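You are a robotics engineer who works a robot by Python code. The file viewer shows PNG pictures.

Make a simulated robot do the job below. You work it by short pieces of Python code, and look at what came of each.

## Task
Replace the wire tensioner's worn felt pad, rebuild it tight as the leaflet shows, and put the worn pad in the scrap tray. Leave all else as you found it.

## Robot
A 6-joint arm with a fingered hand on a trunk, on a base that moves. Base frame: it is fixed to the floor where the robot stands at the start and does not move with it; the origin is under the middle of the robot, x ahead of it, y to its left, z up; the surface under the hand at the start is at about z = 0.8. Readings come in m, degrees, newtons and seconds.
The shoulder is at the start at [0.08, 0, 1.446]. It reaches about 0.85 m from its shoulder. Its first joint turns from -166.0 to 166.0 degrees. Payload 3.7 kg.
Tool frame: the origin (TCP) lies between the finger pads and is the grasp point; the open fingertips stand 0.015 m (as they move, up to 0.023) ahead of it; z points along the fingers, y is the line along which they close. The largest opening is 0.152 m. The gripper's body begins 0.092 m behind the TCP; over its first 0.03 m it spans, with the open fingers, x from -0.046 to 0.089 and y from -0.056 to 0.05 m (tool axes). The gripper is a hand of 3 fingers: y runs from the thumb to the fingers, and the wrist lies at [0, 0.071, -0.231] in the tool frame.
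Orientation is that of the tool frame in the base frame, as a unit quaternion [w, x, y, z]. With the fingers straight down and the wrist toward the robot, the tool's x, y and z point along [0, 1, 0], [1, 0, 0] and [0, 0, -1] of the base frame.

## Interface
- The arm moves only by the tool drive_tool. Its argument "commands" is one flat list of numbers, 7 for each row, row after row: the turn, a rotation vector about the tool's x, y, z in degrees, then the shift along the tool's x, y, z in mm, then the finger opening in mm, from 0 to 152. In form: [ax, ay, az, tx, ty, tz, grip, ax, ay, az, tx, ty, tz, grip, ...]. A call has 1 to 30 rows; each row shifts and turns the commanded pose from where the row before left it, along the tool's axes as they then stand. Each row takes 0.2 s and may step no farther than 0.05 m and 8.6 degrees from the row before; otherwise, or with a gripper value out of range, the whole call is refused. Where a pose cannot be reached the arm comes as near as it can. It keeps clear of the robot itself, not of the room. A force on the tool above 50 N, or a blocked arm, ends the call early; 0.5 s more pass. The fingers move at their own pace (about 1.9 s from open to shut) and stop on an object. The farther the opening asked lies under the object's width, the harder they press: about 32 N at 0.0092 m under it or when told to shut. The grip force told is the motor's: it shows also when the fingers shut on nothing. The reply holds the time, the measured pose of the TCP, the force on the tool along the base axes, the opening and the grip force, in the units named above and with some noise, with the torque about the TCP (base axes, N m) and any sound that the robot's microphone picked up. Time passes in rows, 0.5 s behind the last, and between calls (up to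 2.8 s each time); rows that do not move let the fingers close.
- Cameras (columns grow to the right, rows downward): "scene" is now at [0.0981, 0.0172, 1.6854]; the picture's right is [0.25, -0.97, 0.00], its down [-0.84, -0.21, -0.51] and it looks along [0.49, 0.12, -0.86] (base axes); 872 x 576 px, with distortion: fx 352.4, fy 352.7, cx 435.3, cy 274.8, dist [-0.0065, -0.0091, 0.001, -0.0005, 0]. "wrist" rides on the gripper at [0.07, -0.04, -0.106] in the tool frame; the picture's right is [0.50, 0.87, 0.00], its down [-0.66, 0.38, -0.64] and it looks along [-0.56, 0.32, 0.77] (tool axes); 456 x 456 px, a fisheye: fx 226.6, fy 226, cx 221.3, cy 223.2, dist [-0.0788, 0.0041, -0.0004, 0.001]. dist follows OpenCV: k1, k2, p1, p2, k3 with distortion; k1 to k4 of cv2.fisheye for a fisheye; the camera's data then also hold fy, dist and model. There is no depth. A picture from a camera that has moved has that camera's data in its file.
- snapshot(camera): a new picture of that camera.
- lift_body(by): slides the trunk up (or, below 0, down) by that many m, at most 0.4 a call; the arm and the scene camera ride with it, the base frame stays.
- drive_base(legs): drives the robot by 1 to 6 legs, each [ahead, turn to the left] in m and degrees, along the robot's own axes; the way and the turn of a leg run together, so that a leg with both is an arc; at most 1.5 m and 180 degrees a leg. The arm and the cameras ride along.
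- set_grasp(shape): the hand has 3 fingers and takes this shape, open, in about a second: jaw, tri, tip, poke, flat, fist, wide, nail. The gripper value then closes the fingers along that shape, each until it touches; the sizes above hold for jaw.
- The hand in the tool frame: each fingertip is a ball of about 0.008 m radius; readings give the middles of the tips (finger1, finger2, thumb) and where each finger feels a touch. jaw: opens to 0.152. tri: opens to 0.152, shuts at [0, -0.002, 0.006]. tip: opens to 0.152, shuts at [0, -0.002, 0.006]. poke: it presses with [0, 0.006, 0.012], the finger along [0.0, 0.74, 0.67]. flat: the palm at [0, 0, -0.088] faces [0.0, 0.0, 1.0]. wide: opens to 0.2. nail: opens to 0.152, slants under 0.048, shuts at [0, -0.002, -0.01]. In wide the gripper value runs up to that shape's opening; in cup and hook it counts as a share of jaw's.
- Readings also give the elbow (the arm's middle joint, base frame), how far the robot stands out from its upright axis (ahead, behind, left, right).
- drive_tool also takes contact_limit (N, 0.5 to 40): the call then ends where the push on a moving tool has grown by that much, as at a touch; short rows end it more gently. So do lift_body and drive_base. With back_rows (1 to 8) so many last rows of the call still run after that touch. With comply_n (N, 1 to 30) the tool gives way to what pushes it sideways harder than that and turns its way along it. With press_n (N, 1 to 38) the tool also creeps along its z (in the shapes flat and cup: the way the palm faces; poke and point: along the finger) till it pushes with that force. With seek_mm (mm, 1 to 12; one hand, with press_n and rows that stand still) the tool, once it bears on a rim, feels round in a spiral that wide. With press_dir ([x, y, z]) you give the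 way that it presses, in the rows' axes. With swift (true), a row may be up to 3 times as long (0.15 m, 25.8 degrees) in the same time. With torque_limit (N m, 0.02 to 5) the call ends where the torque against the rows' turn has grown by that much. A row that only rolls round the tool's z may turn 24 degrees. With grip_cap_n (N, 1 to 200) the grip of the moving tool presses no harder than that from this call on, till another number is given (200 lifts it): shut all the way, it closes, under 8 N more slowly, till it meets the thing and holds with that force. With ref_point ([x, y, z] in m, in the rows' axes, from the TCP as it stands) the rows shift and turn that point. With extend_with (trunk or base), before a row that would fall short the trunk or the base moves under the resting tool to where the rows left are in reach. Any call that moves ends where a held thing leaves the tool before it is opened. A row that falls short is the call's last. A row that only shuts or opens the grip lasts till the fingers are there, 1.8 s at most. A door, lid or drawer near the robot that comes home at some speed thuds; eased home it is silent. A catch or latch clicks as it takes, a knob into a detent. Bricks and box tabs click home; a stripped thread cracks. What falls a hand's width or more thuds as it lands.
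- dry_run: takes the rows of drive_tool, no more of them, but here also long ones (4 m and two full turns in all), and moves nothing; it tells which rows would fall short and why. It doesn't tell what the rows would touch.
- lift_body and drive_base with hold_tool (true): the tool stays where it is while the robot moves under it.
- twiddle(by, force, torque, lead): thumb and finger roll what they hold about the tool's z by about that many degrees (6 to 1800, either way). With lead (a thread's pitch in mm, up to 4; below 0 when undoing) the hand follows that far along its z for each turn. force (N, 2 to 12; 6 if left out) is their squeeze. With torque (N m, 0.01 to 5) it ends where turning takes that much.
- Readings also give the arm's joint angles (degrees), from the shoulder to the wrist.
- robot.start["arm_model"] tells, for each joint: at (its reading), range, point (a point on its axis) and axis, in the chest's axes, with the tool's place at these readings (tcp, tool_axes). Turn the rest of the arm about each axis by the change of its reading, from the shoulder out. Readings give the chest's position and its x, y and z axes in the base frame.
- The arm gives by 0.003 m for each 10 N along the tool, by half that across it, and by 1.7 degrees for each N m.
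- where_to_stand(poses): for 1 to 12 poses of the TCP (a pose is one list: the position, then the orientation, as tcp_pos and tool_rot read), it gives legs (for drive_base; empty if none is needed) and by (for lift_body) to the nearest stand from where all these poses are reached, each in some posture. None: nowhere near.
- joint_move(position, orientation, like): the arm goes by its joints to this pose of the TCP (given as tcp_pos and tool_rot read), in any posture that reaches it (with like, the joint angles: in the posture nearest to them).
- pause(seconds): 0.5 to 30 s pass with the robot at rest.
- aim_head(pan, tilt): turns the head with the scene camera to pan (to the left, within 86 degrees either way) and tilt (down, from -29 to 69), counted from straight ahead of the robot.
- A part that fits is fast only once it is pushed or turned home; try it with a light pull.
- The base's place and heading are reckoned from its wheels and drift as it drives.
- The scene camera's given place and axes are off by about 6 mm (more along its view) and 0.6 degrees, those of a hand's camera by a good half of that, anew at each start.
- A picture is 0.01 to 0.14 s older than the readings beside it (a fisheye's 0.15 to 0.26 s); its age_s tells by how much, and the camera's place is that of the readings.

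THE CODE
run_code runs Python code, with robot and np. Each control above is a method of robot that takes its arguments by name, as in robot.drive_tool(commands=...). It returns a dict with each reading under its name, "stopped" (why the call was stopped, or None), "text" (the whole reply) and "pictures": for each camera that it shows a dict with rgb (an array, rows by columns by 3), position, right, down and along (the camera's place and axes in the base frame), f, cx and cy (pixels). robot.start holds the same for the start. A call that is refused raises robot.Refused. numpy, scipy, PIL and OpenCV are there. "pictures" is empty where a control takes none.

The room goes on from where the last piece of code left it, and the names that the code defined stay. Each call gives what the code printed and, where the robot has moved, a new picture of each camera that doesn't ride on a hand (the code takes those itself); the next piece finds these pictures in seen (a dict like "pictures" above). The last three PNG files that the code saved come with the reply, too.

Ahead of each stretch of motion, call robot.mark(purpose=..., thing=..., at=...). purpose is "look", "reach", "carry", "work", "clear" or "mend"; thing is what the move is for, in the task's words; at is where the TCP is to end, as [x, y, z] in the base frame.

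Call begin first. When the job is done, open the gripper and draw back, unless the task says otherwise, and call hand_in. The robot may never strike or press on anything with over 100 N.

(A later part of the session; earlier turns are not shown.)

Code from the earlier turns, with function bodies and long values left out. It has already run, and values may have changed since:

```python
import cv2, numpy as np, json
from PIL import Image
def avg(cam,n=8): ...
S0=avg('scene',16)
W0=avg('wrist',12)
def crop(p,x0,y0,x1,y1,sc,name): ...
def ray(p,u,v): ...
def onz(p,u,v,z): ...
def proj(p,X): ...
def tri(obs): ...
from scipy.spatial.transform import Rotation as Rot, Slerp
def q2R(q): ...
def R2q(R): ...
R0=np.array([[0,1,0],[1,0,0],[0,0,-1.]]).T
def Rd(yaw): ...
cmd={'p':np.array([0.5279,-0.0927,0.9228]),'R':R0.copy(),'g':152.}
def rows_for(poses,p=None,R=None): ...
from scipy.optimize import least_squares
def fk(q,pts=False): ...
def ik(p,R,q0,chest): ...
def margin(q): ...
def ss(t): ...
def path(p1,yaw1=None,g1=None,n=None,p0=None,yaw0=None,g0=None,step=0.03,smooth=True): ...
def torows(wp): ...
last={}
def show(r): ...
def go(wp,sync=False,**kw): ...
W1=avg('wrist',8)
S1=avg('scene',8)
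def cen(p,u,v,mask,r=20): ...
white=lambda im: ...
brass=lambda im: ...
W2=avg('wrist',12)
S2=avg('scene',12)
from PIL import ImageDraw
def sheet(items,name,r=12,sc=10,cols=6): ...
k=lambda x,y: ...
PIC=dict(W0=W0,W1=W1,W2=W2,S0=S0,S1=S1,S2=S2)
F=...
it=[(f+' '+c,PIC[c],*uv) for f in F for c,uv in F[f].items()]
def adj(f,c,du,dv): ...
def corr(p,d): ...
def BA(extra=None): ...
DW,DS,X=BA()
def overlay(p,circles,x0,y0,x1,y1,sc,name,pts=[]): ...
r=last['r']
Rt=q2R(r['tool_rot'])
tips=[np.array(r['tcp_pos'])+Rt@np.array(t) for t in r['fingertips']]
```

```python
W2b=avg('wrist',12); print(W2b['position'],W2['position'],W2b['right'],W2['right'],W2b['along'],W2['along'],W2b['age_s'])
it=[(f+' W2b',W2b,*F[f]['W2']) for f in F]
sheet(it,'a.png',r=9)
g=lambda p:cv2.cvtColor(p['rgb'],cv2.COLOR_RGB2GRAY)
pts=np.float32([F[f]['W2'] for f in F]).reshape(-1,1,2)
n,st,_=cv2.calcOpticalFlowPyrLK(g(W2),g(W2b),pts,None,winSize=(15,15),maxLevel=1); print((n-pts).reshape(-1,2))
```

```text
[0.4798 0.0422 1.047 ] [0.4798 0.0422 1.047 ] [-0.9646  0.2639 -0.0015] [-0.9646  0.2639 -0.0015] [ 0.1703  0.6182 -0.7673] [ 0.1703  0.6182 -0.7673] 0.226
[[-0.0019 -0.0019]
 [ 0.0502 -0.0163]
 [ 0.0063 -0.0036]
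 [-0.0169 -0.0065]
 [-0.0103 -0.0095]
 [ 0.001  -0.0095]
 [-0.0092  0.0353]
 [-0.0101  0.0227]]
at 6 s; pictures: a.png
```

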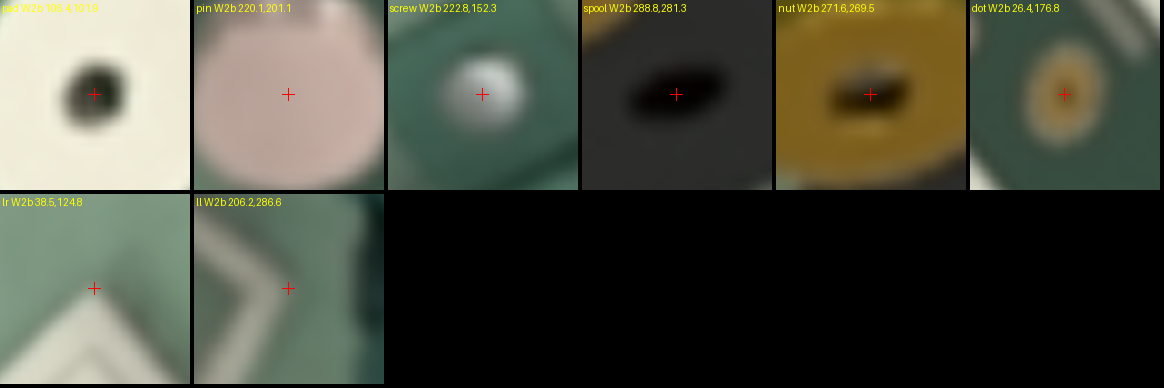

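```python
# nominal camera in tool frame
Rc=np.array([[0.5,0.866,0],[-0.6617,0.3833,-0.6443],[-0.5579,0.3224,0.7648]])
r0=robot.start; Rt0=q2R(r0['tool_rot'])
camT=dict(W0); camT['position']=np.array([0.07,-0.0404,-0.1064])
print('cam in tool',Rt0.T@(W0['position']-r0['tcp_pos']), q2R(last['r']['tool_rot']).T@(W2['position']-last['r']['tcp_pos']))
camT['position']=Rt0.T@(W0['position']-r0['tcp_pos'])
for k_ in ('right','down','along'): camT[k_]=Rt0.T@W0[k_]; print(camT[k_])
print(proj(camT,[0,0,.006]),proj(camT,[-0.0416,0.024,.006]))
def yawfix(p,a,c):
    q=dict(p); R=Rot.from_rotvec([0,0,a]).as_matrix(); q['position']=c+R@(p['position']-c)
    for k_ in ('right','down','along'): q[k_]=R@p[k_]
    return q
FREE={'W1':np.array([.5,.12,1.])}
def BA(usym=224.7):
    names=list(F); X0=[tri([(PIC[c],*uv) for c,uv in F[f].items()])[0] for f in names]
    def res(x):
        dw,ds=x[:6],x[6:12]; P={c:corr(PIC[c],dw if c[0]=='W' else ds) for c in PIC}; o=[]
        P['W1']=yawfix(P['W1'],x[-1],FREE['W1'])
        for i,f in enumerate(names):
            for c,uv in F[f].items(): o+=list((proj(P[c],x[12+3*i:15+3*i])-uv)/0.4)
        o+=list(dw[:3]/0.0025)+list(dw[3:]/np.radians(.3))+list(ds[:3]/0.005)+list(ds[3:]/np.radians(.5))
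        if usym: o.append((proj(corr(camT,dw),[-0.02,0.0115,.006])[0]-usym)/0.6)
        return np.array(o)
    r=least_squares(res,np.r_[np.zeros(12),np.ravel(X0),0],x_scale=0.001)
    C=np.sqrt(np.diag(np.linalg.inv(r.jac.T@r.jac)))
    print('rms',np.sqrt(np.mean(r.fun**2)),'dw',r.x[:3]*1000,np.degrees(r.x[3:6]),'sd',C[:3]*1000,'ds',r.x[6:9]*1000,np.degrees(r.x[9:12]),'yaw',np.degrees(r.x[-1]))
    X={f:r.x[12+3*i:15+3*i] for i,f in enumerate(names)}
    for i,f in enumerate(names): print(f,X[f],C[12+3*i:15+3*i]*1000)
    return r.x[:6],r.x[6:12],X
BA(None); DW,DS,X=BA()
```

```text
cam in tool [ 0.0715 -0.0405 -0.1064] [ 0.07   -0.042  -0.1046]
[0.5009 0.8655 0.0005]
[-0.6617  0.3833 -0.6443]
[-0.5579  0.3224  0.7648]
[220.1516 207.6378] [220.2823 258.9393]
rms 0.7080961701611822 dw [-0.1697  0.697  -2.1331] [-0.0587 -0.1472 -0.1607] sd [0.8256 1.6434 1.8912] ds [1.1903 3.1747 8.0067] [ 0.2194 -0.6123  0.389 ] yaw -1.6139540425620926
pad [0.613  0.0249 0.8088] [2.131  0.7714 4.433 ]
pin [0.5178 0.1735 0.8478] [1.0349 1.5537 3.5808]
screw [0.5048 0.1377 0.8007] [0.8941 1.3382 4.3356]
spool [0.4558 0.3149 0.8699] [1.496  1.9059 3.0316]
nut [0.4778 0.2309 0.9059] [1.1454 1.594  2.8771]
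dot [0.7568 0.0458 0.8591] [3.1282 1.4069 3.4119]
lr [ 0.7391 -0.0117  0.8079] [3.6918 1.306  4.3542]
ll [0.6052 0.3875 0.8024] [2.1906 2.6227 3.6768]
rms 0.768133901586587 dw [-1.7443  0.5494 -2.0334] [-0.0715 -0.3094  0.2705] sd [0.5906 1.6422 1.8913] ds [0.8459 1.9433 8.5766] [ 0.1999 -0.5175  0.8378] yaw -1.638086198366914
pad [0.6137 0.0237 0.8078] [2.1336 0.6255 4.4377]
pin [0.5198 0.1731 0.8474] [0.7354 1.5485 3.5801]
screw [0.5064 0.1375 0.8   ] [0.6771 1.3362 4.3293]
spool [0.4588 0.315  0.8699] [0.9825 1.9084 3.0328]
nut [0.4803 0.2308 0.9058] [0.6694 1.5958 2.8776]
dot [0.757  0.0433 0.8591] [3.1277 1.0603 3.4118]
lr [ 0.7392 -0.0139  0.8074] [3.6799 1.0161 4.3459]
ll [0.6089 0.3867 0.802 ] [1.7316 2.6088 3.6796]
at 6 s; pictures: none, as the robot has not moved
```

```python
print(W0['position'],W1['position'],W2['position'],S0['position'],S1['position'],S2['position'])
for p in (W0,W1,W2):
    R=np.array([p['right'],p['down'],p['along']]).T@Rc
    print(p['position']-R@np.array([0.07,-0.0404,-0.106]), Rot.from_matrix(R@R0.T).as_euler('xyz',degrees=True))
P2=corr(W2,DW); c=X['nut'][:2]
def C(z): return [c[0],c[1],z]
circ=[(C(.9058),.016,'red'),(C(.896),.016,'red'),(C(.866),.0075,'cyan'),(C(.866),.0215,'yellow'),(C(.855),.0215,'yellow'),(C(.845),.020,'magenta'),(C(.81),.02,'white')]
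overlay(P2,circ,230,190,310,290,11,'a.png')
overlay(yawfix(corr(W1,DW),np.radians(-1.638),FREE['W1']),circ,225,165,305,250,12,'b.png')
```

```text
[ 0.4874 -0.0212  1.0292] [0.4783 0.0435 1.1065] [0.4798 0.0422 1.047 ] [0.0981 0.0172 1.6854] [0.0979 0.0171 1.6854] [0.0981 0.0174 1.6262]
[ 0.5278 -0.0912  0.9232] [-0.0072  0.0124  0.0295]
[0.4993 0.1211 1.0002] [  0.1477   0.2129 135.0218]
[0.5012 0.1197 0.9407] [  0.1654   0.1767 134.6697]
at 6 s; pictures: a.png, b.png
```

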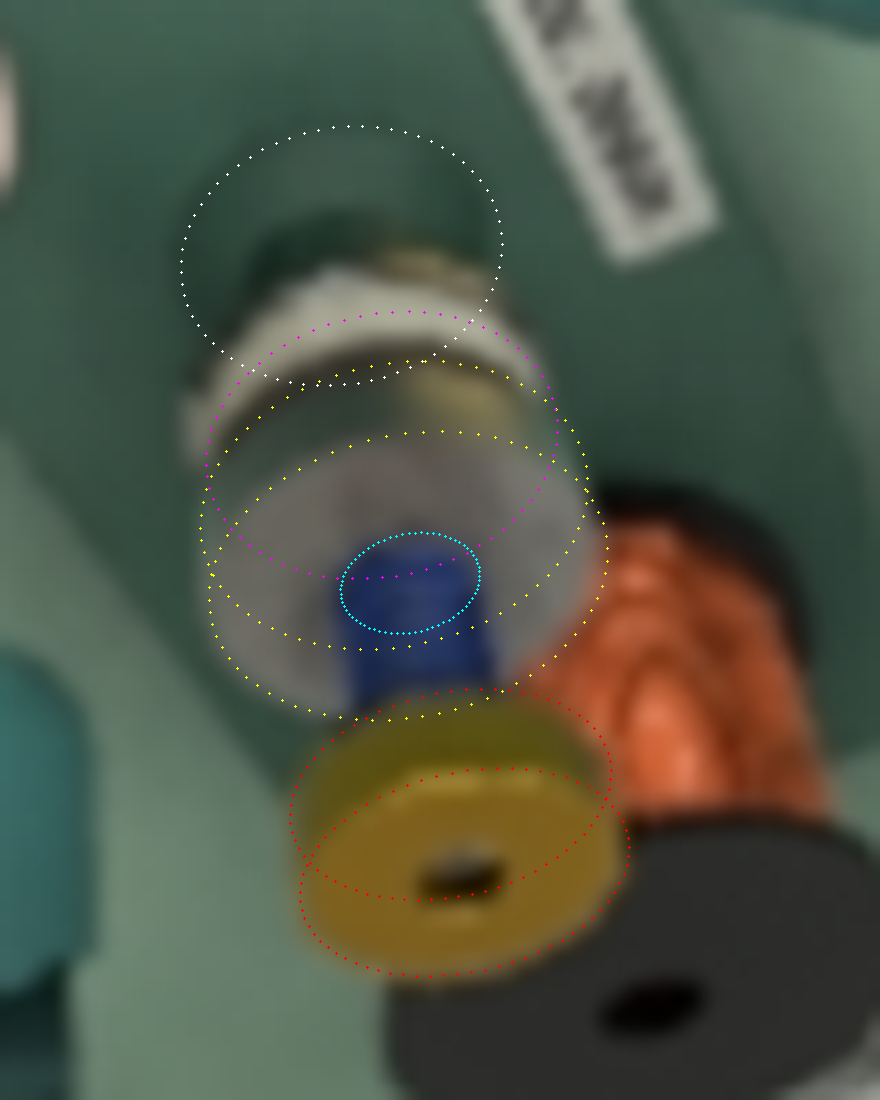

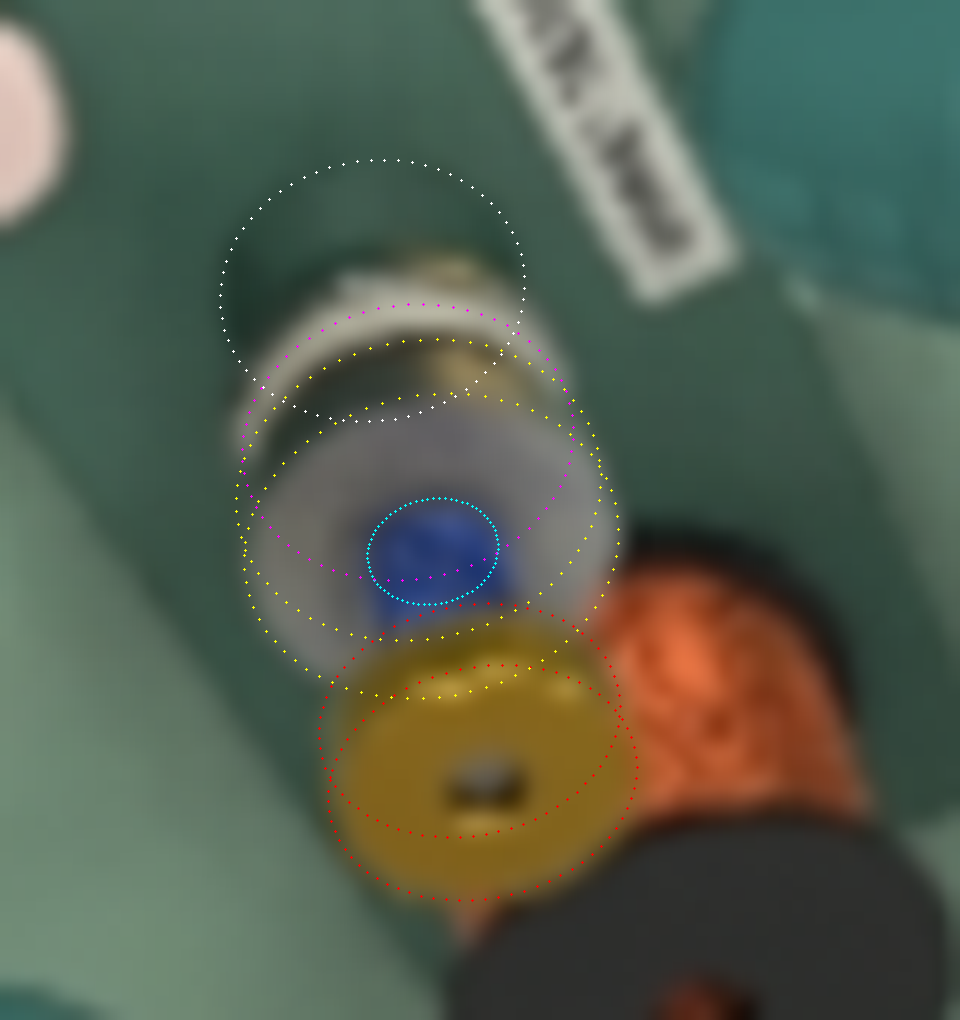

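```python
robot.mark(purpose='reach',thing="wire tensioner's nut",at=[0.4795,0.2308,0.907])
wp=path([0.4795,0.2308,0.935],g1=50,n=8); wp.append(wp[-1])
r=go(wp)
W3=avg('wrist',12); S3=avg('scene',4)
def campose(p):
    R=np.array([p['right'],p['down'],p['along']]).T@Rc
    return p['position']-R@np.array([0.07,-0.0404,-0.106]), Rot.from_matrix(R@R0.T).as_euler('xyz',degrees=True)
print(campose(W3))
crop(W3,0,0,456,456,2.4,'a.png')
overlay(corr(W3,DW),circ,175,125,275,235,10,'b.png')
```

```text
stopped: None; clock: 8.0; tcp_pos: [0.4783, 0.2314, 0.9344]; tool_rot: [0.0, -0.381, 0.925, -0.002]; wrist_force: [-0.4, -0.6, 0.6]; ft_torque: [0.01, -0.01, -0.02]; finger_gap: 0.0496; finger_force: 0.1; fingertips: [[0.0286, 0.0166, 0.0069], [-0.0293, 0.0167, 0.0062], [0.0002, -0.0335, 0.0063]]; joint angles: [-39.0, 28.2, 0.0, 83.1, -41.2, -102.7, -108.4]; chest position: [-0.0005, -0.0002, 1.3869]
  extra {"joints allow a turn about the tool's z of": [20.0, -60.0]}
(array([0.4795, 0.2315, 0.9344]), array([  0.2106,   0.1318, 134.6335]))
at 8 s; pictures: scene, a.png, b.png
```

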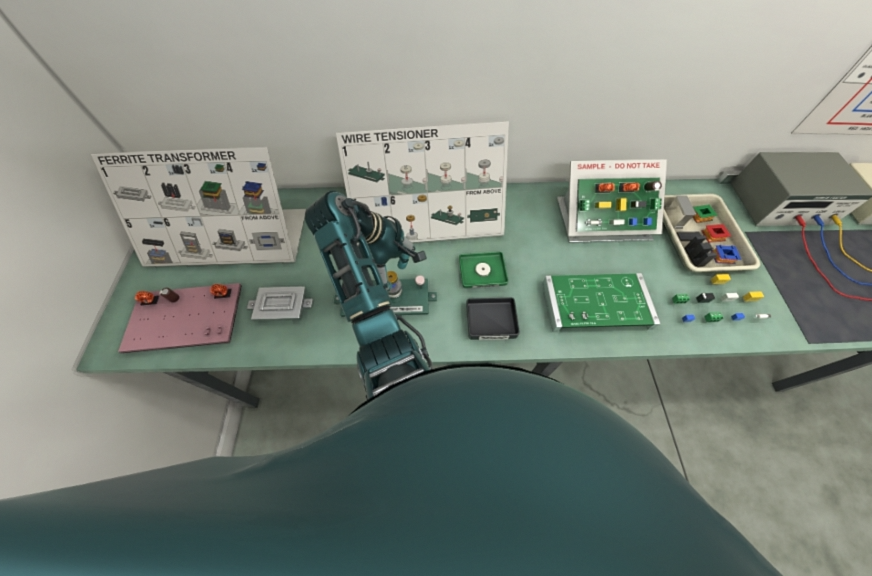

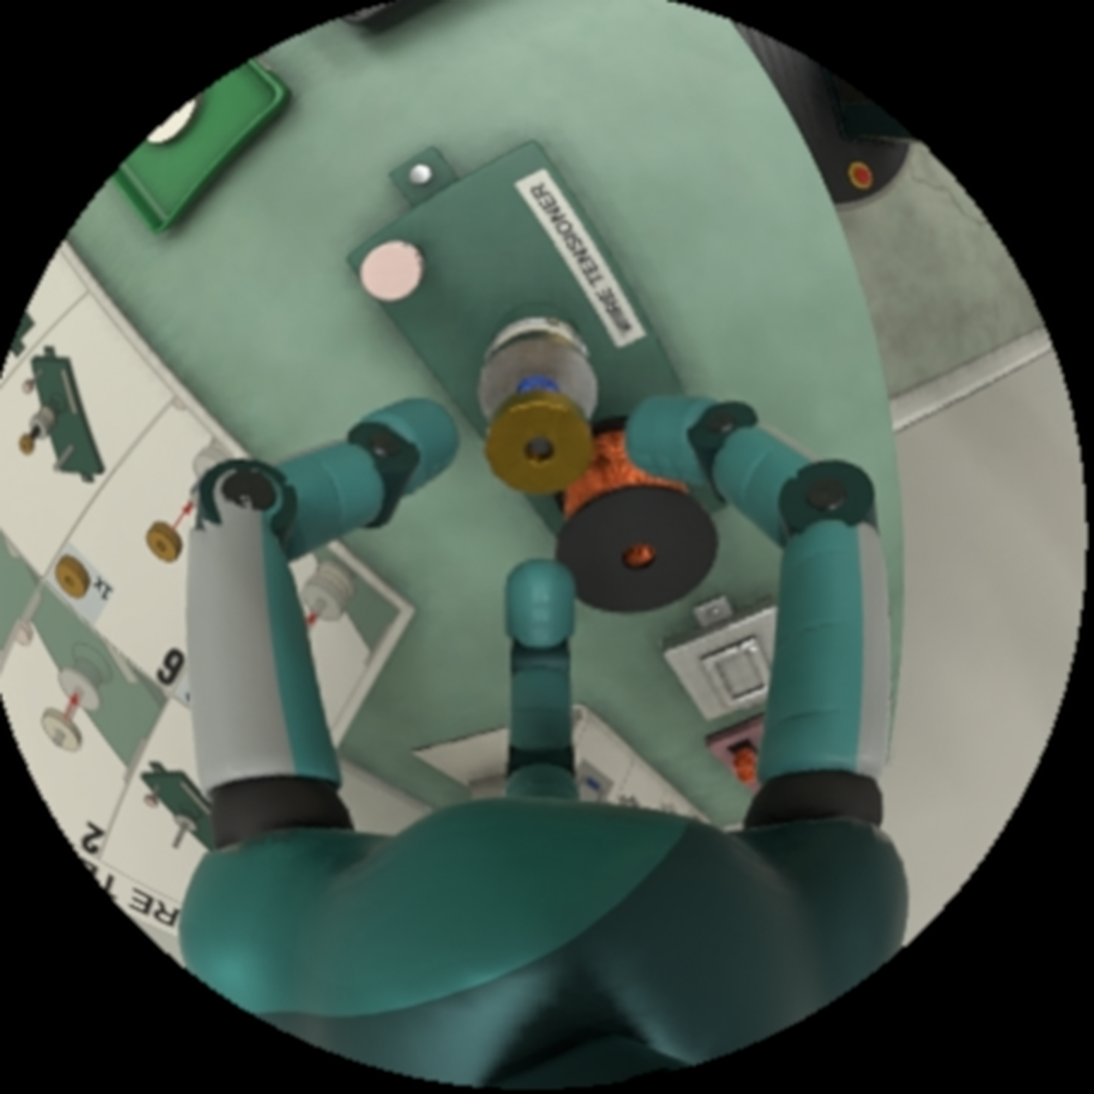

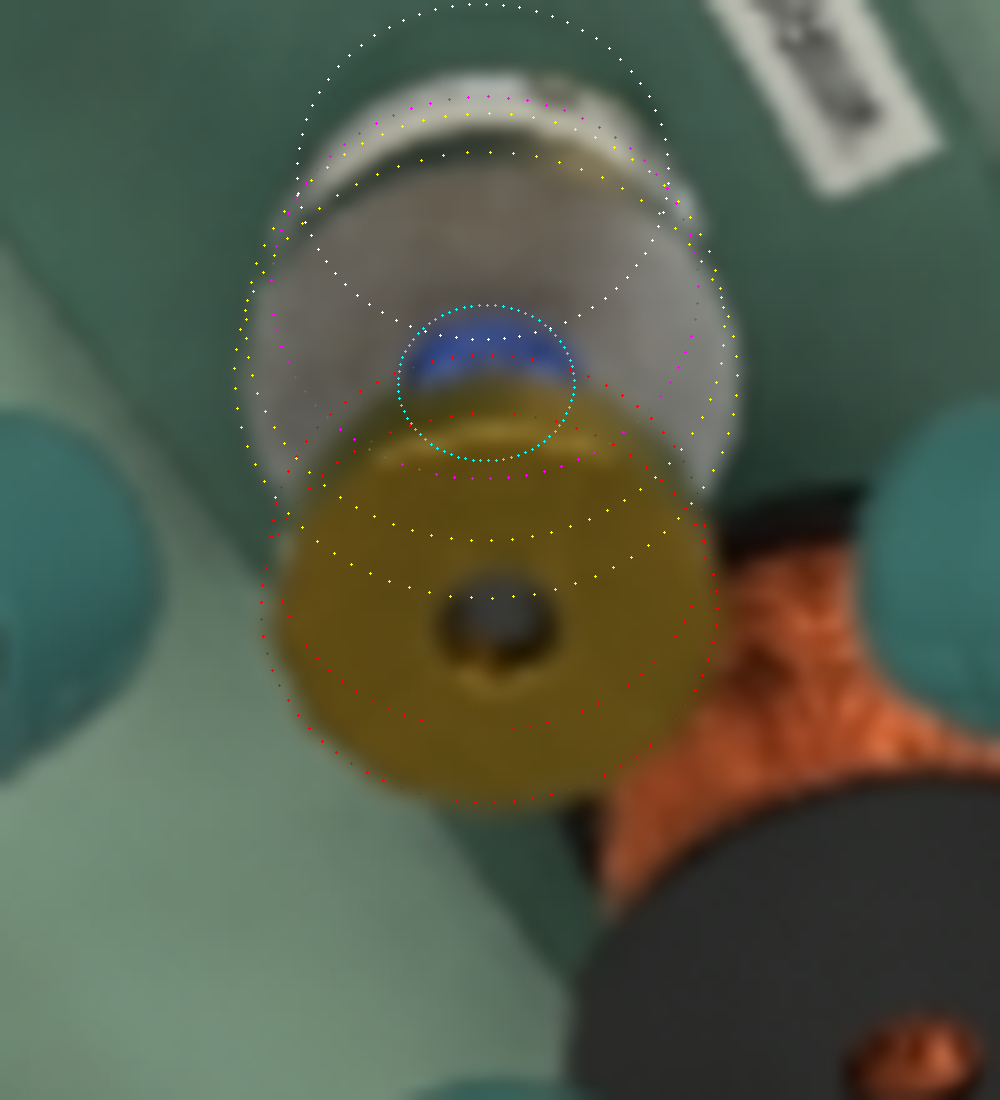

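```python
PIC['W3']=W3; PIC['S3']=S3
F['nut']['W3']=(175+497/10-.5,125+622/10-.5); F['pin']['W3']=k(392,270); F['screw']['W3']=k(421,174); F['spool']['W3']=k(638,555); F['ll']['W3']=k(416,610)
it=[(f+' W3',W3,*F[f]['W3']) for f in F if 'W3' in F[f]]; sheet(it,'a.png',r=16,sc=7)
def BA(usym=224.7,quiet=False):
    names=list(F); X0=[tri([(PIC[c],*uv) for c,uv in F[f].items()])[0] for f in names]; ws=[c for c in PIC if c[0]=='W']; n0=12+3*len(names)
    def res(x):
        dw,ds=x[:6],x[6:12]; P={c:corr(PIC[c],dw if c[0]=='W' else ds) for c in PIC}; o=[]
        P['W1']=yawfix(P['W1'],x[-1],FREE['W1'])
        for j,c in enumerate(ws):
            e=x[n0+6*j:n0+6*j+6]; P[c]=corr(P[c],e); o+=list(e[:3]/0.0006)+list(e[3:]/np.radians(.12))
        for i,f in enumerate(names):
            for c,uv in F[f].items(): o+=list((proj(P[c],x[12+3*i:15+3*i])-uv)/0.35)
        o+=list(dw[:3]/0.0025)+list(dw[3:]/np.radians(.3))+list(ds[:3]/0.005)+list(ds[3:]/np.radians(.5))
        if usym: o.append((proj(corr(camT,dw),[-0.02,0.0115,.006])[0]-usym)/0.6)
        return np.array(o)
    r=least_squares(res,np.r_[np.zeros(12),np.ravel(X0),np.zeros(6*len(ws)),0],x_scale=0.001)
    C=np.sqrt(np.diag(np.linalg.inv(r.jac.T@r.jac)))
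    print('rms',np.sqrt(np.mean(r.fun**2)),'dw',r.x[:3]*1000,np.degrees(r.x[3:6]),'sd',C[:3]*1000,'ds',r.x[6:9]*1000,np.degrees(r.x[9:12]),'yaw',np.degrees(r.x[-1]))
    X={f:r.x[12+3*i:15+3*i] for i,f in enumerate(names)}
    for i,f in enumerate(names): print(f,X[f],C[12+3*i:15+3*i]*1000)
    return r.x[:6],r.x[6:12],X
camT['position']=np.array([0.07,-0.0404,-0.106])
DW,DS,X=BA()
```

```text
rms 0.48532378713129976 dw [-1.5924  1.0257 -0.9322] [ 0.1072 -0.2443  0.1128] sd [0.5466 1.6339 1.9643] ds [0.7833 3.9317 4.3072] [ 0.2857 -0.5667  0.4878] yaw -1.3950449173894173
pad [0.6162 0.0243 0.803 ] [2.1797 0.752  4.4516]
pin [0.5193 0.1739 0.8458] [0.7282 1.0202 2.9948]
screw [0.506  0.1377 0.799 ] [0.7045 0.9259 3.254 ]
spool [0.4574 0.3166 0.8672] [0.8966 1.8613 3.1352]
nut [0.4798 0.2325 0.9035] [0.6871 1.3531 2.8971]
dot [0.7626 0.0449 0.8544] [3.2053 1.1028 3.5222]
lr [ 0.7457 -0.0135  0.8007] [3.736  1.0774 4.4355]
ll [0.6083 0.3902 0.7983] [1.7458 2.5721 3.8279]
at 8 s; pictures: a.png
```

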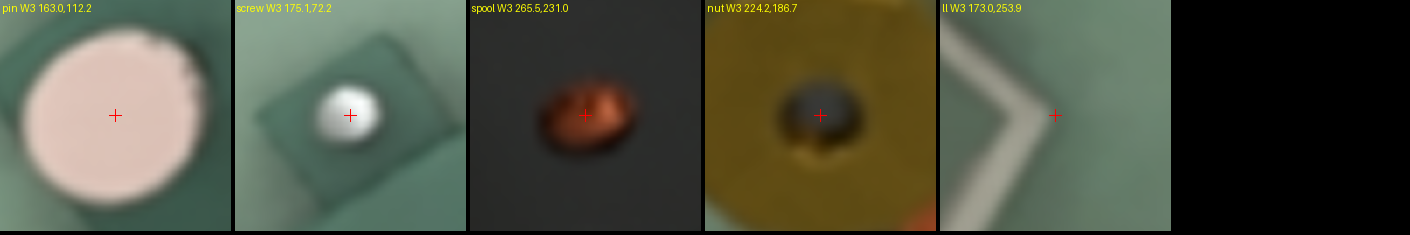

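```python
wp=path([0.4798,0.2322,0.9048],g1=42,n=5); wp.append(wp[-1])
r=go(wp)
W4=avg('wrist',8)
wp=[(cmd['p'],135,20)]*4
r=go(wp,grip_cap_n=6); print(r['text'])
W5=avg('wrist',8); print(campose(W4),campose(W5))
crop(W4,160,130,290,270,7,'a.png');crop(W5,160,130,290,270,7,'b.png')
```

```text
stopped: None; clock: 9.7; tcp_pos: [0.4819, 0.2315, 0.9198]; tool_rot: [0.002, -0.38, 0.925, -0.001]; wrist_force: [3.2, -3.2, 26.3]; ft_torque: [-0.12, 0.4, 0.05]; finger_gap: 0.0416; finger_force: 0.1; fingertips: [[0.0165, 0.0101, 0.0009], [-0.0251, 0.0152, 0.0065], [0.0003, -0.0292, 0.0063]]; joint angles: [-38.8, 28.4, 0.0, 78.8, -40.5, -99.2, -105.6]; chest position: [-0.003, -0.0023, 1.3865]
  extra {'touch': [[0.0141, 0.0083, 0.0104], None, None], "joints allow a turn about the tool's z of": [30.0, -60.0]}
stopped: None; clock: 11.0; tcp_pos: [0.4782, 0.2305, 0.9178]; tool_rot: [-0.001, -0.381, 0.925, -0.001]; wrist_force: [-4.8, -3.6, 24.1]; ft_torque: [-0.07, 0.32, 0.0]; finger_gap: 0.0332; finger_force: 5.0; fingertips: [[0.0141, 0.0076, -0.0009], [-0.016, 0.0085, 0.0044], [0.0001, -0.0231, 0.0043]]; joint angles: [-38.9, 28.0, 0.0, 79.1, -40.5, -99.5, -105.6]; chest position: [-0.0056, -0.0031, 1.3872]
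  extra {'mean force': [-2.78, -3.6, 25.06], 'touch': [[0.0094, 0.0061, 0.0085], [-0.0118, 0.0049, 0.008], [-0.0015, -0.0183, 0.0085]], "joints allow a turn about the tool's z of": [30.0, -60.0]}
clock: 11.0
tcp_pos: [0.4782, 0.2305, 0.9178]
tool_rot: [-0.001, -0.381, 0.925, -0.001]
wrist_force: [-4.8, -3.6, 24.1]
mean force: [-2.78, -3.6, 25.06]
ft_torque: [-0.07, 0.32, 0.0]
finger_gap: 0.0332
finger_force: 5.0
shape: tip
fingertips: [[0.0141, 0.0076, -0.0009], [-0.016, 0.0085, 0.0044], [0.0001, -0.0231, 0.0043]]
touch: [[0.0094, 0.0061, 0.0085], [-0.0118, 0.0049, 0.008], [-0.0015, -0.0183, 0.0085]]
joint angles: [-38.9, 28.0, 0.0, 79.1, -40.5, -99.5, -105.6]
elbow: [0.2287, 0.1212, 1.1025]
joints allow a turn about the tool's z of: [30.0, -60.0]
trunk travel left (down, up): [-0.747, 0.093]
robot x, y, heading: [-0.0014, 0.0016, 0.1]
stands out: [0.533, 0.268, 0.343, 0.304]
chest position: [-0.0056, -0.0031, 1.3872]
chest axes: [[1.0, 0.0, 0.0034], [0.0, 1.0, 0.0019], [-0.0034, -0.0019, 1.0]]
head pan, tilt: [14.2, 59.5]
(array([0.4831, 0.2323, 0.9176]), array([ -0.1561,   0.2631, 134.7037])) (array([0.4771, 0.2305, 0.9178]), array([  0.0418,   0.1342, 134.6843]))
at 11 s; pictures: scene, a.png, b.png
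```

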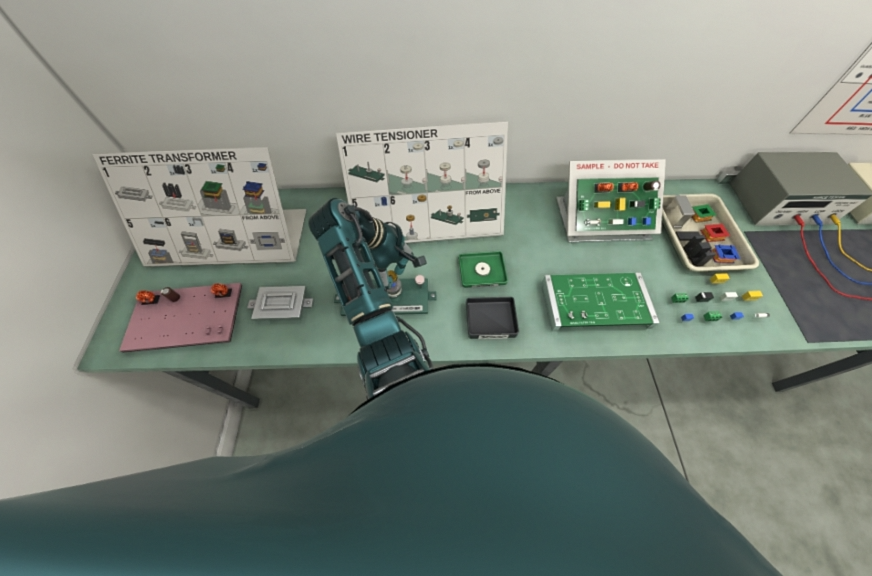

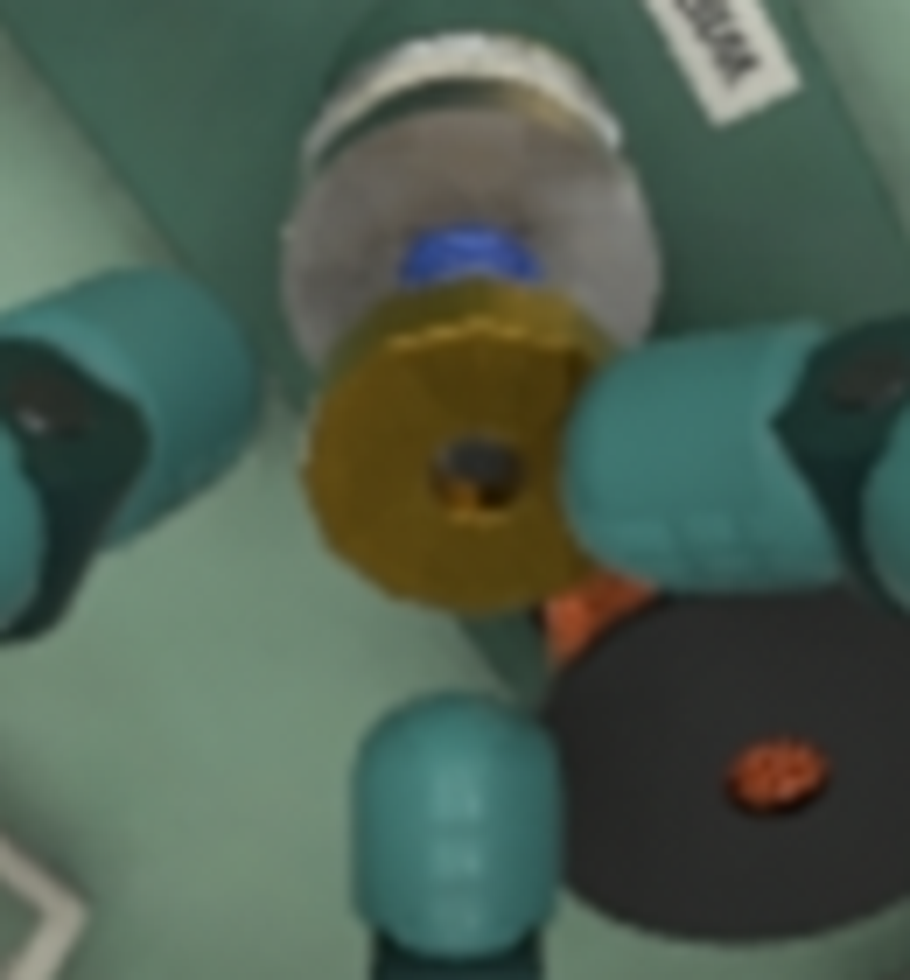

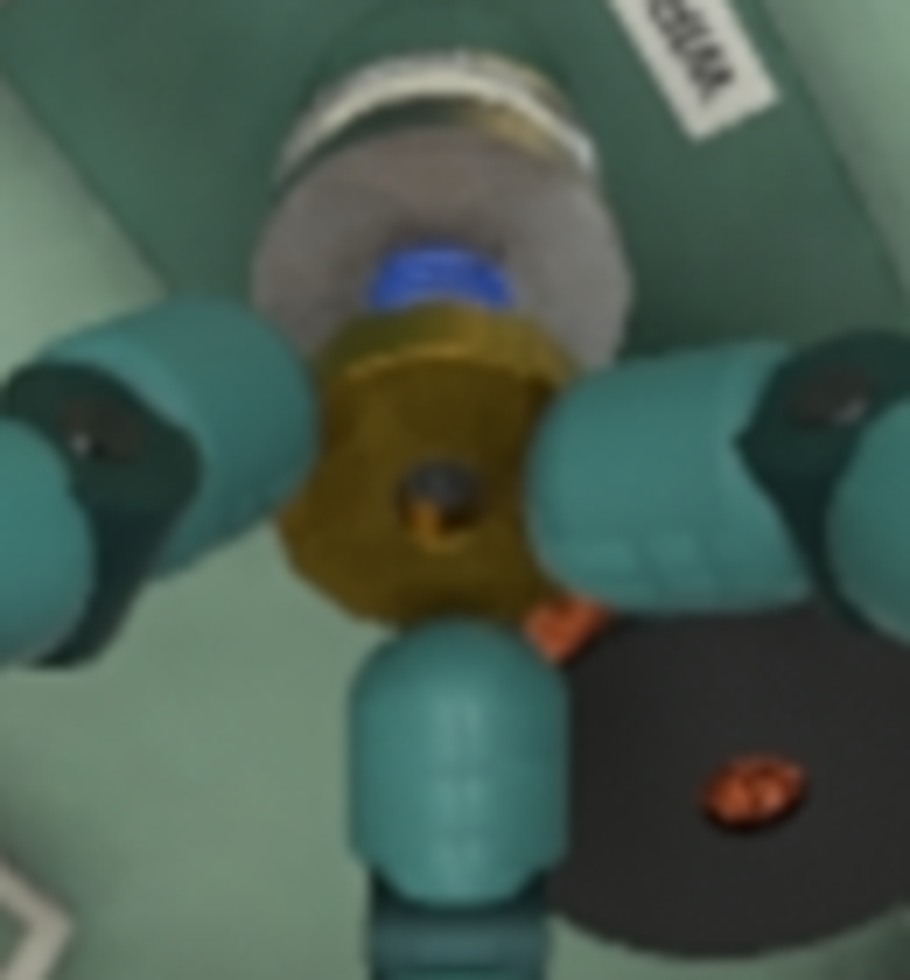

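```python
cT=corr(camT,DW)
for nm,p,uv,zs in [('W3',W3,(224.2,186.7),(.026,.031)),('W4',W4,(227.8,196.9),(.009,.012,.015)),('W5',W5,(222.5,200.5),(.009,.012,.015))]:
    for z in zs:
        P=onz(cT,*uv,z); tp,e=campose(p); print(nm,z,(P*1000).round(1),tp+Rot.from_euler('xyz',e,degrees=True).as_matrix()@R0@P)
PIC['W4']=W4;PIC['W5']=W5
F['nut']['W4']=(227.8,196.9);F['nut']['W5']=(222.5,200.5)
F['spool']['W4']=(160+779/7-.5,130+776/7-.5);F['spool']['W5']=(160+754/7-.5,130+792/7-.5)
F['ll']['W4']=(160+90/7-.5,130+912/7-.5);F['ll']['W5']=(160+75/7-.5,130+929/7-.5)
for c in('W4','W5'):
    for f in('pin','screw'):
        pr=proj(corr(PIC[c],DW),X[f]); pts=np.float32([F[f]['W3']]).reshape(-1,1,2)
        n,st,_=cv2.calcOpticalFlowPyrLK(g(W3),g(PIC[c]),pts,np.float32(pr).reshape(-1,1,2),winSize=(35,35) if f=='pin' else (15,15),maxLevel=1,flags=cv2.OPTFLOW_USE_INITIAL_FLOW); F[f][c]=tuple(n.ravel()); print(c,f,pr,n.ravel())
DW,DS,X=BA()
r=last['r']
overlay(corr(camT|{'rgb':W5['rgb']},DW),[(t,0.008,'red','ball') for t in np.array(r['fingertips'])],160,130,290,270,7,'a.png',pts=[(np.array(t),'yellow') for t in r['touch']])
```

```text
W3 0.026 [ 1.1 -0.8 26. ] [0.4793 0.23   0.9085]
W3 0.031 [-1.5  0.7 31. ] [0.48   0.2329 0.9034]
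W4 0.009 [ 4.5 -0.4  9. ] [0.4802 0.2289 0.9086]
W4 0.012 [ 2.8  0.6 12. ] [0.4807 0.2308 0.9056]
W4 0.015 [ 1.2  1.7 15. ] [0.4811 0.2327 0.9026]
W5 0.009 [ 0.5 -1.9  9. ] [0.478  0.2288 0.9089]
W5 0.012 [-1.2 -0.9 12. ] [0.4786 0.2307 0.9059]
W5 0.015 [-3.   0.2 15. ] [0.4791 0.2327 0.9028]
W4 pin [162.1689 113.1094] [160.5715 113.0876]
W4 screw [175.5203  69.8532] [174.0166  69.4731]
W5 pin [156.1012 117.6033] [156.4278 115.9485]
W5 screw [169.9431  73.6049] [170.2068  71.8887]
rms 0.5616291069041807 dw [-1.6664  1.3018 -1.3996] [ 0.1092 -0.2125  0.122 ] sd [0.5234 1.6102 1.9494] ds [1.1496 4.0577 6.5816] [ 0.3157 -0.5632  0.4568] yaw -1.3570568182001246
pad [0.6159 0.0243 0.8042] [2.1621 0.724  4.4057]
pin [0.5189 0.173  0.8478] [0.6338 0.8441 2.7856]
screw [0.5056 0.1369 0.8017] [0.6145 0.7741 2.9266]
spool [0.457  0.315  0.8689] [0.7037 1.7125 3.    ]
nut [0.4797 0.2315 0.9051] [0.5719 1.2188 2.8001]
dot [0.762  0.045  0.8554] [3.1734 1.0417 3.4786]
lr [ 0.7454 -0.0134  0.8016] [3.7184 1.0249 4.3992]
ll [0.6073 0.3881 0.8009] [1.5809 2.372  3.6137]
at 11 s; pictures: a.png
```

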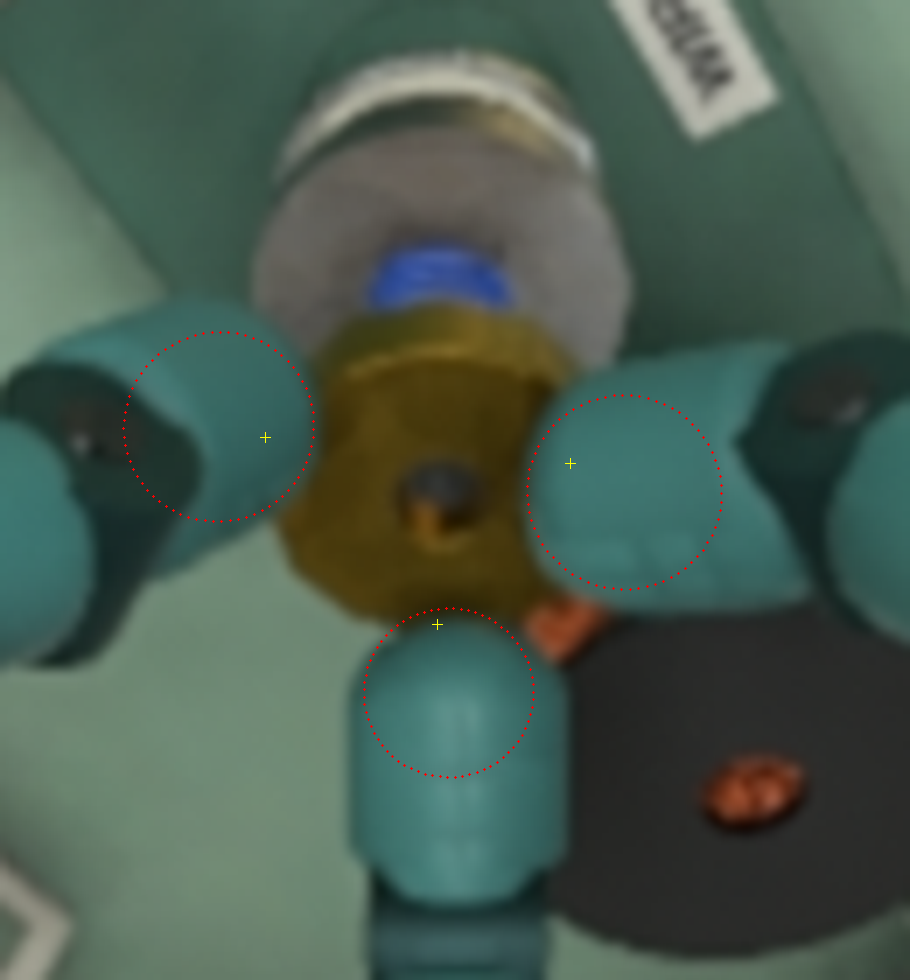

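```python
robot.mark(purpose='mend',thing="wire tensioner's nut",at=[0.4788,0.2292,0.9095])
p=cmd['p']
wp=[(np.array([p[0],p[1],0.915]),135,34),(np.array([0.4793,0.2307,0.924]),135,56),(np.array([0.4788,0.2292,0.928]),135,56),(np.array([0.4788,0.2292,0.928]),135,56)]
r=go(wp)
robot.mark(purpose='reach',thing="wire tensioner's nut",at=[0.4788,0.2292,0.9095])
wp=path([0.4788,0.2292,0.9095],n=4); wp.append(wp[-1])
r=go(wp,contact_limit=4)
W6=avg('wrist',8); print(campose(W6))
cT=corr(camT,DW)
overlay(cT|{'rgb':W6['rgb']},[(t,0.008,'red','ball') for t in np.array(r['fingertips'])]+[((0,0,0.0007),0.0155,'cyan'),((0,0,0.0007),0.004,'cyan')],160,140,290,280,7,'a.png')
```

```text
stopped: None; clock: 12.3; tcp_pos: [0.4813, 0.2298, 0.9284]; tool_rot: [-0.001, -0.381, 0.925, -0.001]; wrist_force: [-0.2, 0.2, -0.6]; ft_torque: [0.0, -0.01, 0.0]; finger_gap: 0.0543; finger_force: 0.1; fingertips: [[0.0298, 0.017, 0.0066], [-0.0304, 0.0181, 0.0058], [0.0001, -0.0356, 0.0064]]; joint angles: [-38.6, 27.9, 0.0, 82.4, -40.9, -101.6, -107.8]; chest position: [0.0008, -0.0002, 1.3888]
  extra {"joints allow a turn about the tool's z of": [20.0, -60.0]}
stopped: None; clock: 13.6; tcp_pos: [0.4779, 0.229, 0.9099]; tool_rot: [-0.001, -0.381, 0.925, -0.001]; wrist_force: [1.0, 0.9, 0.1]; ft_torque: [0.02, -0.01, -0.03]; finger_gap: 0.0552; finger_force: 0.2; fingertips: [[0.0313, 0.0184, 0.0062], [-0.0304, 0.0181, 0.0058], [0.0001, -0.0356, 0.0064]]; joint angles: [-38.7, 27.1, 0.0, 79.5, -40.5, -99.0, -105.4]; chest position: [-0.0006, -0.0006, 1.3878]
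  extra {"joints allow a turn about the tool's z of": [30.0, -60.0]}
(array([0.4779, 0.2295, 0.9095]), array([  0.2132,   0.0867, 134.6992]))
at 14 s; pictures: scene, a.png
```

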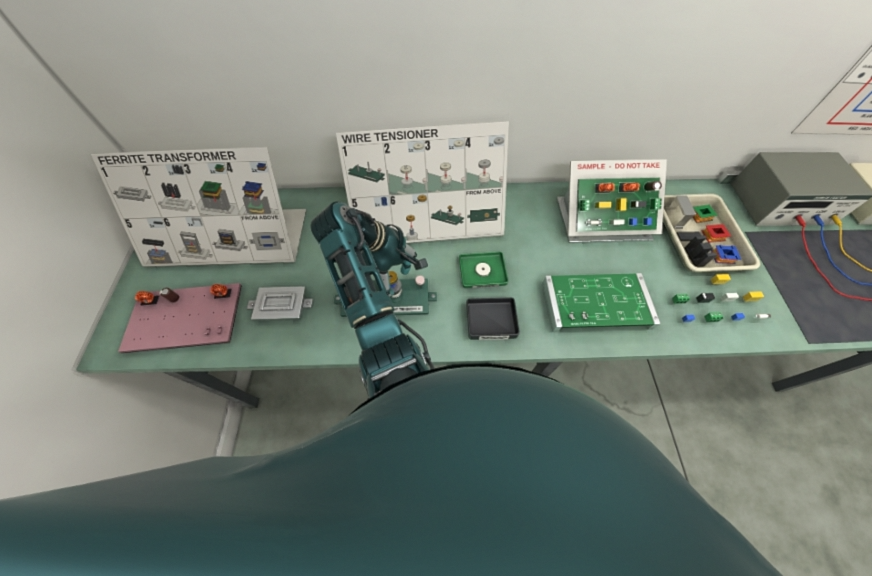

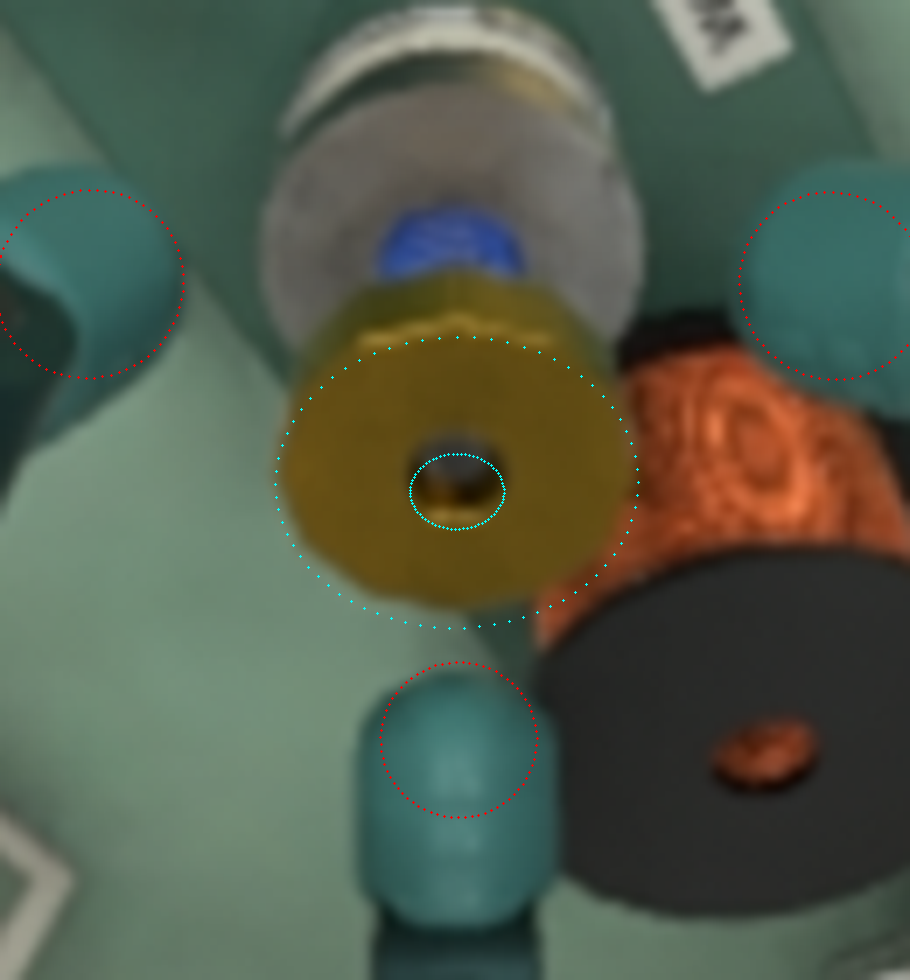

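```python
wp=[(cmd['p'],135,20)]*3
r=go(wp,grip_cap_n=6)
W7=avg('wrist',8); print(campose(W7))
def circ3(T):
    T=np.array(T); A=np.c_[2*T[:,:2],np.ones(3)]; s=np.linalg.solve(A,(T[:,:2]**2).sum(1)); return s[:2],np.sqrt(s[2]+s[0]**2+s[1]**2)
c,rr=circ3(r['fingertips']); print(c*1000,rr*1000, np.array(r['tcp_pos'])+cmd['R']@np.r_[c,0])
overlay(cT|{'rgb':W7['rgb']},[(t,0.008,'red','ball') for t in np.array(r['fingertips'])]+[((*c,0.002),0.015,'cyan'),((*c,0.002),0.004,'cyan')],160,140,290,280,7,'a.png')
```

```text
stopped: None; clock: 15.2; tcp_pos: [0.4793, 0.2287, 0.91]; tool_rot: [-0.002, -0.381, 0.925, -0.001]; wrist_force: [-0.1, 0.1, 1.3]; ft_torque: [-0.04, -0.02, 0.04]; finger_gap: 0.0259; finger_force: 4.5; fingertips: [[0.0201, 0.0108, 0.0075], [-0.0183, 0.0097, 0.0052], [0.0005, -0.0222, 0.0074]]; joint angles: [-38.7, 27.1, 0.0, 79.5, -40.5, -99.0, -105.4]; chest position: [-0.0005, -0.0009, 1.3877]
  extra {'mean force': [0.02, -0.85, 0.17], 'touch': [[0.0149, 0.007, 0.0061], [-0.0128, 0.0059, 0.0059], [-0.0009, -0.0165, 0.0065]], "joints allow a turn about the tool's z of": [30.0, -60.0]}
(array([0.478 , 0.2289, 0.9094]), array([  0.226 ,   0.1189, 134.6503]))
[ 1.2021 -0.2964] 21.91484498003634 [0.4787 0.2276 0.91  ]
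at 15 s; pictures: scene, a.png
```

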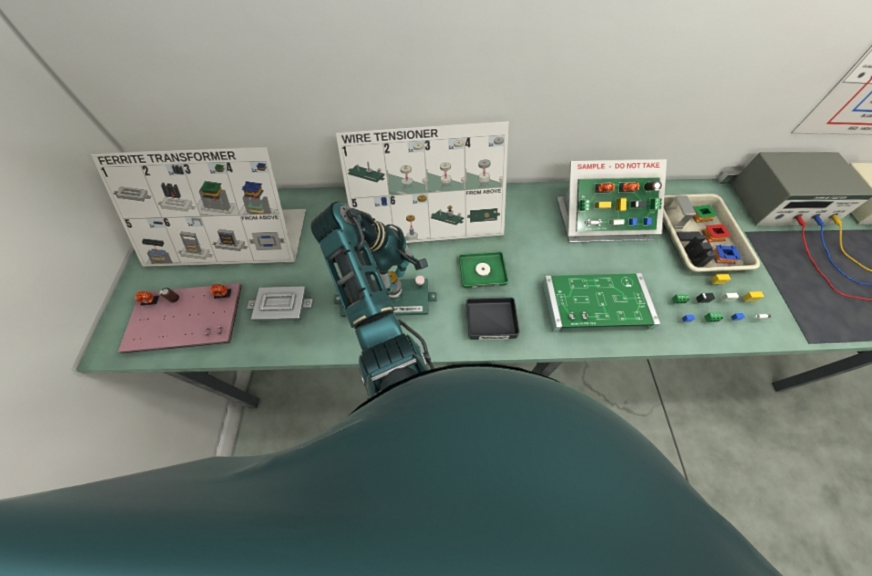

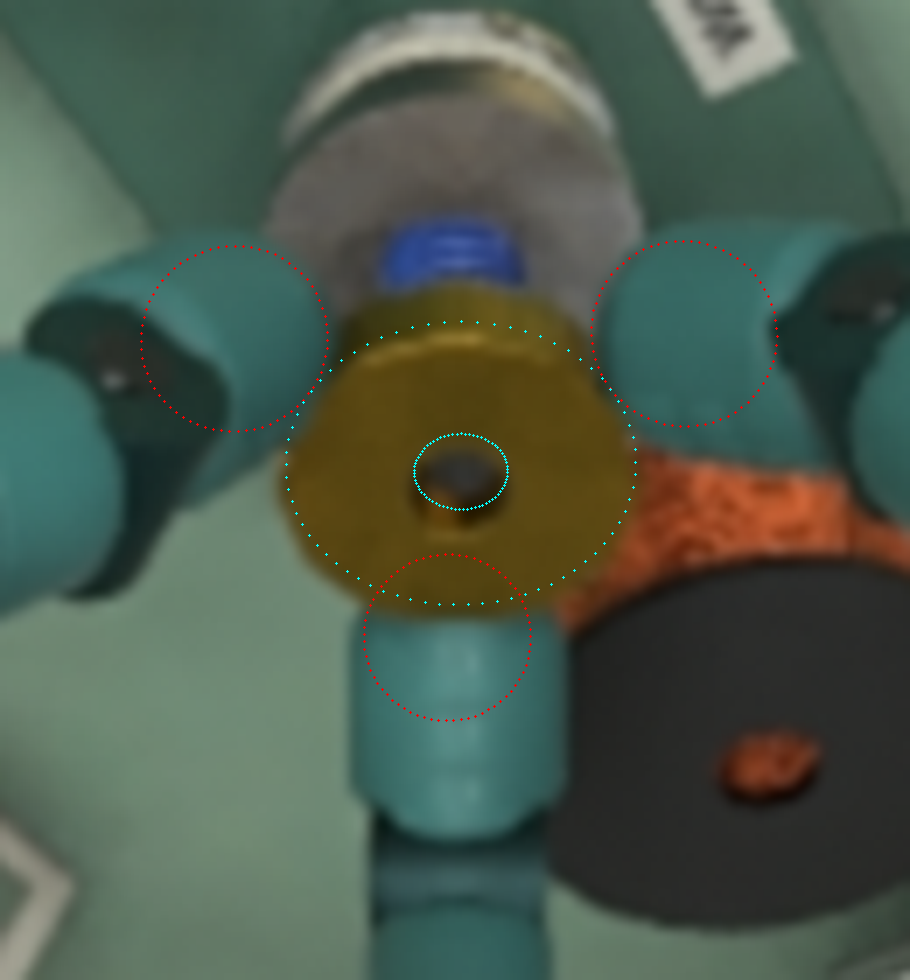

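```python
robot.mark(purpose='work',thing="wire tensioner's nut",at=[0.4788,0.2292,0.9125])
r=robot.twiddle(by=-720,lead=-1.5,force=8); print(r['text']); last['r']=r
W8=avg('wrist',8); print(campose(W8))
overlay(cT|{'rgb':W8['rgb']},[(t,0.008,'red','ball') for t in np.array(r['fingertips'])]+[((*c,0.0),0.015,'cyan'),((*c,0.0),0.004,'cyan')],160,140,290,280,7,'a.png')
```

```text
clock: 77.3
tcp_pos: [0.4784, 0.2263, 0.9125]
tool_rot: [-0.006, -0.677, 0.736, -0.007]
wrist_force: [0.7, 0.6, 0.2]
mean force: [-0.06, -0.05, -0.02]
ft_torque: [0.0, -0.03, 0.01]
finger_gap: 0.0367
finger_force: 0.1
shape: tip
fingertips: [[0.0222, 0.0129, 0.0066], [-0.0233, 0.0127, 0.0062], [0.0002, -0.0263, 0.0051]]
joint angles: [-35.9, 19.8, 0.0, 91.7, -26.0, -80.4, -142.4]
elbow: [0.1989, 0.0868, 1.0762]
trunk travel left (down, up): [-0.748, 0.092]
robot x, y, heading: [-0.0014, 0.0016, 0.1]
stands out: [0.549, 0.268, 0.304, 0.304]
chest position: [-0.0006, -0.0006, 1.3878]
chest axes: [[1.0, 0.0, 0.0], [0.0, 1.0, -0.0001], [0.0, 0.0001, 1.0]]
head pan, tilt: [14.2, 59.5]
fingers rolled: -320.0
strokes: 7
(array([0.4781, 0.2281, 0.9104]), array([  1.0606,   0.3119, 175.1077]))
at 77 s; pictures: scene, a.png
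```

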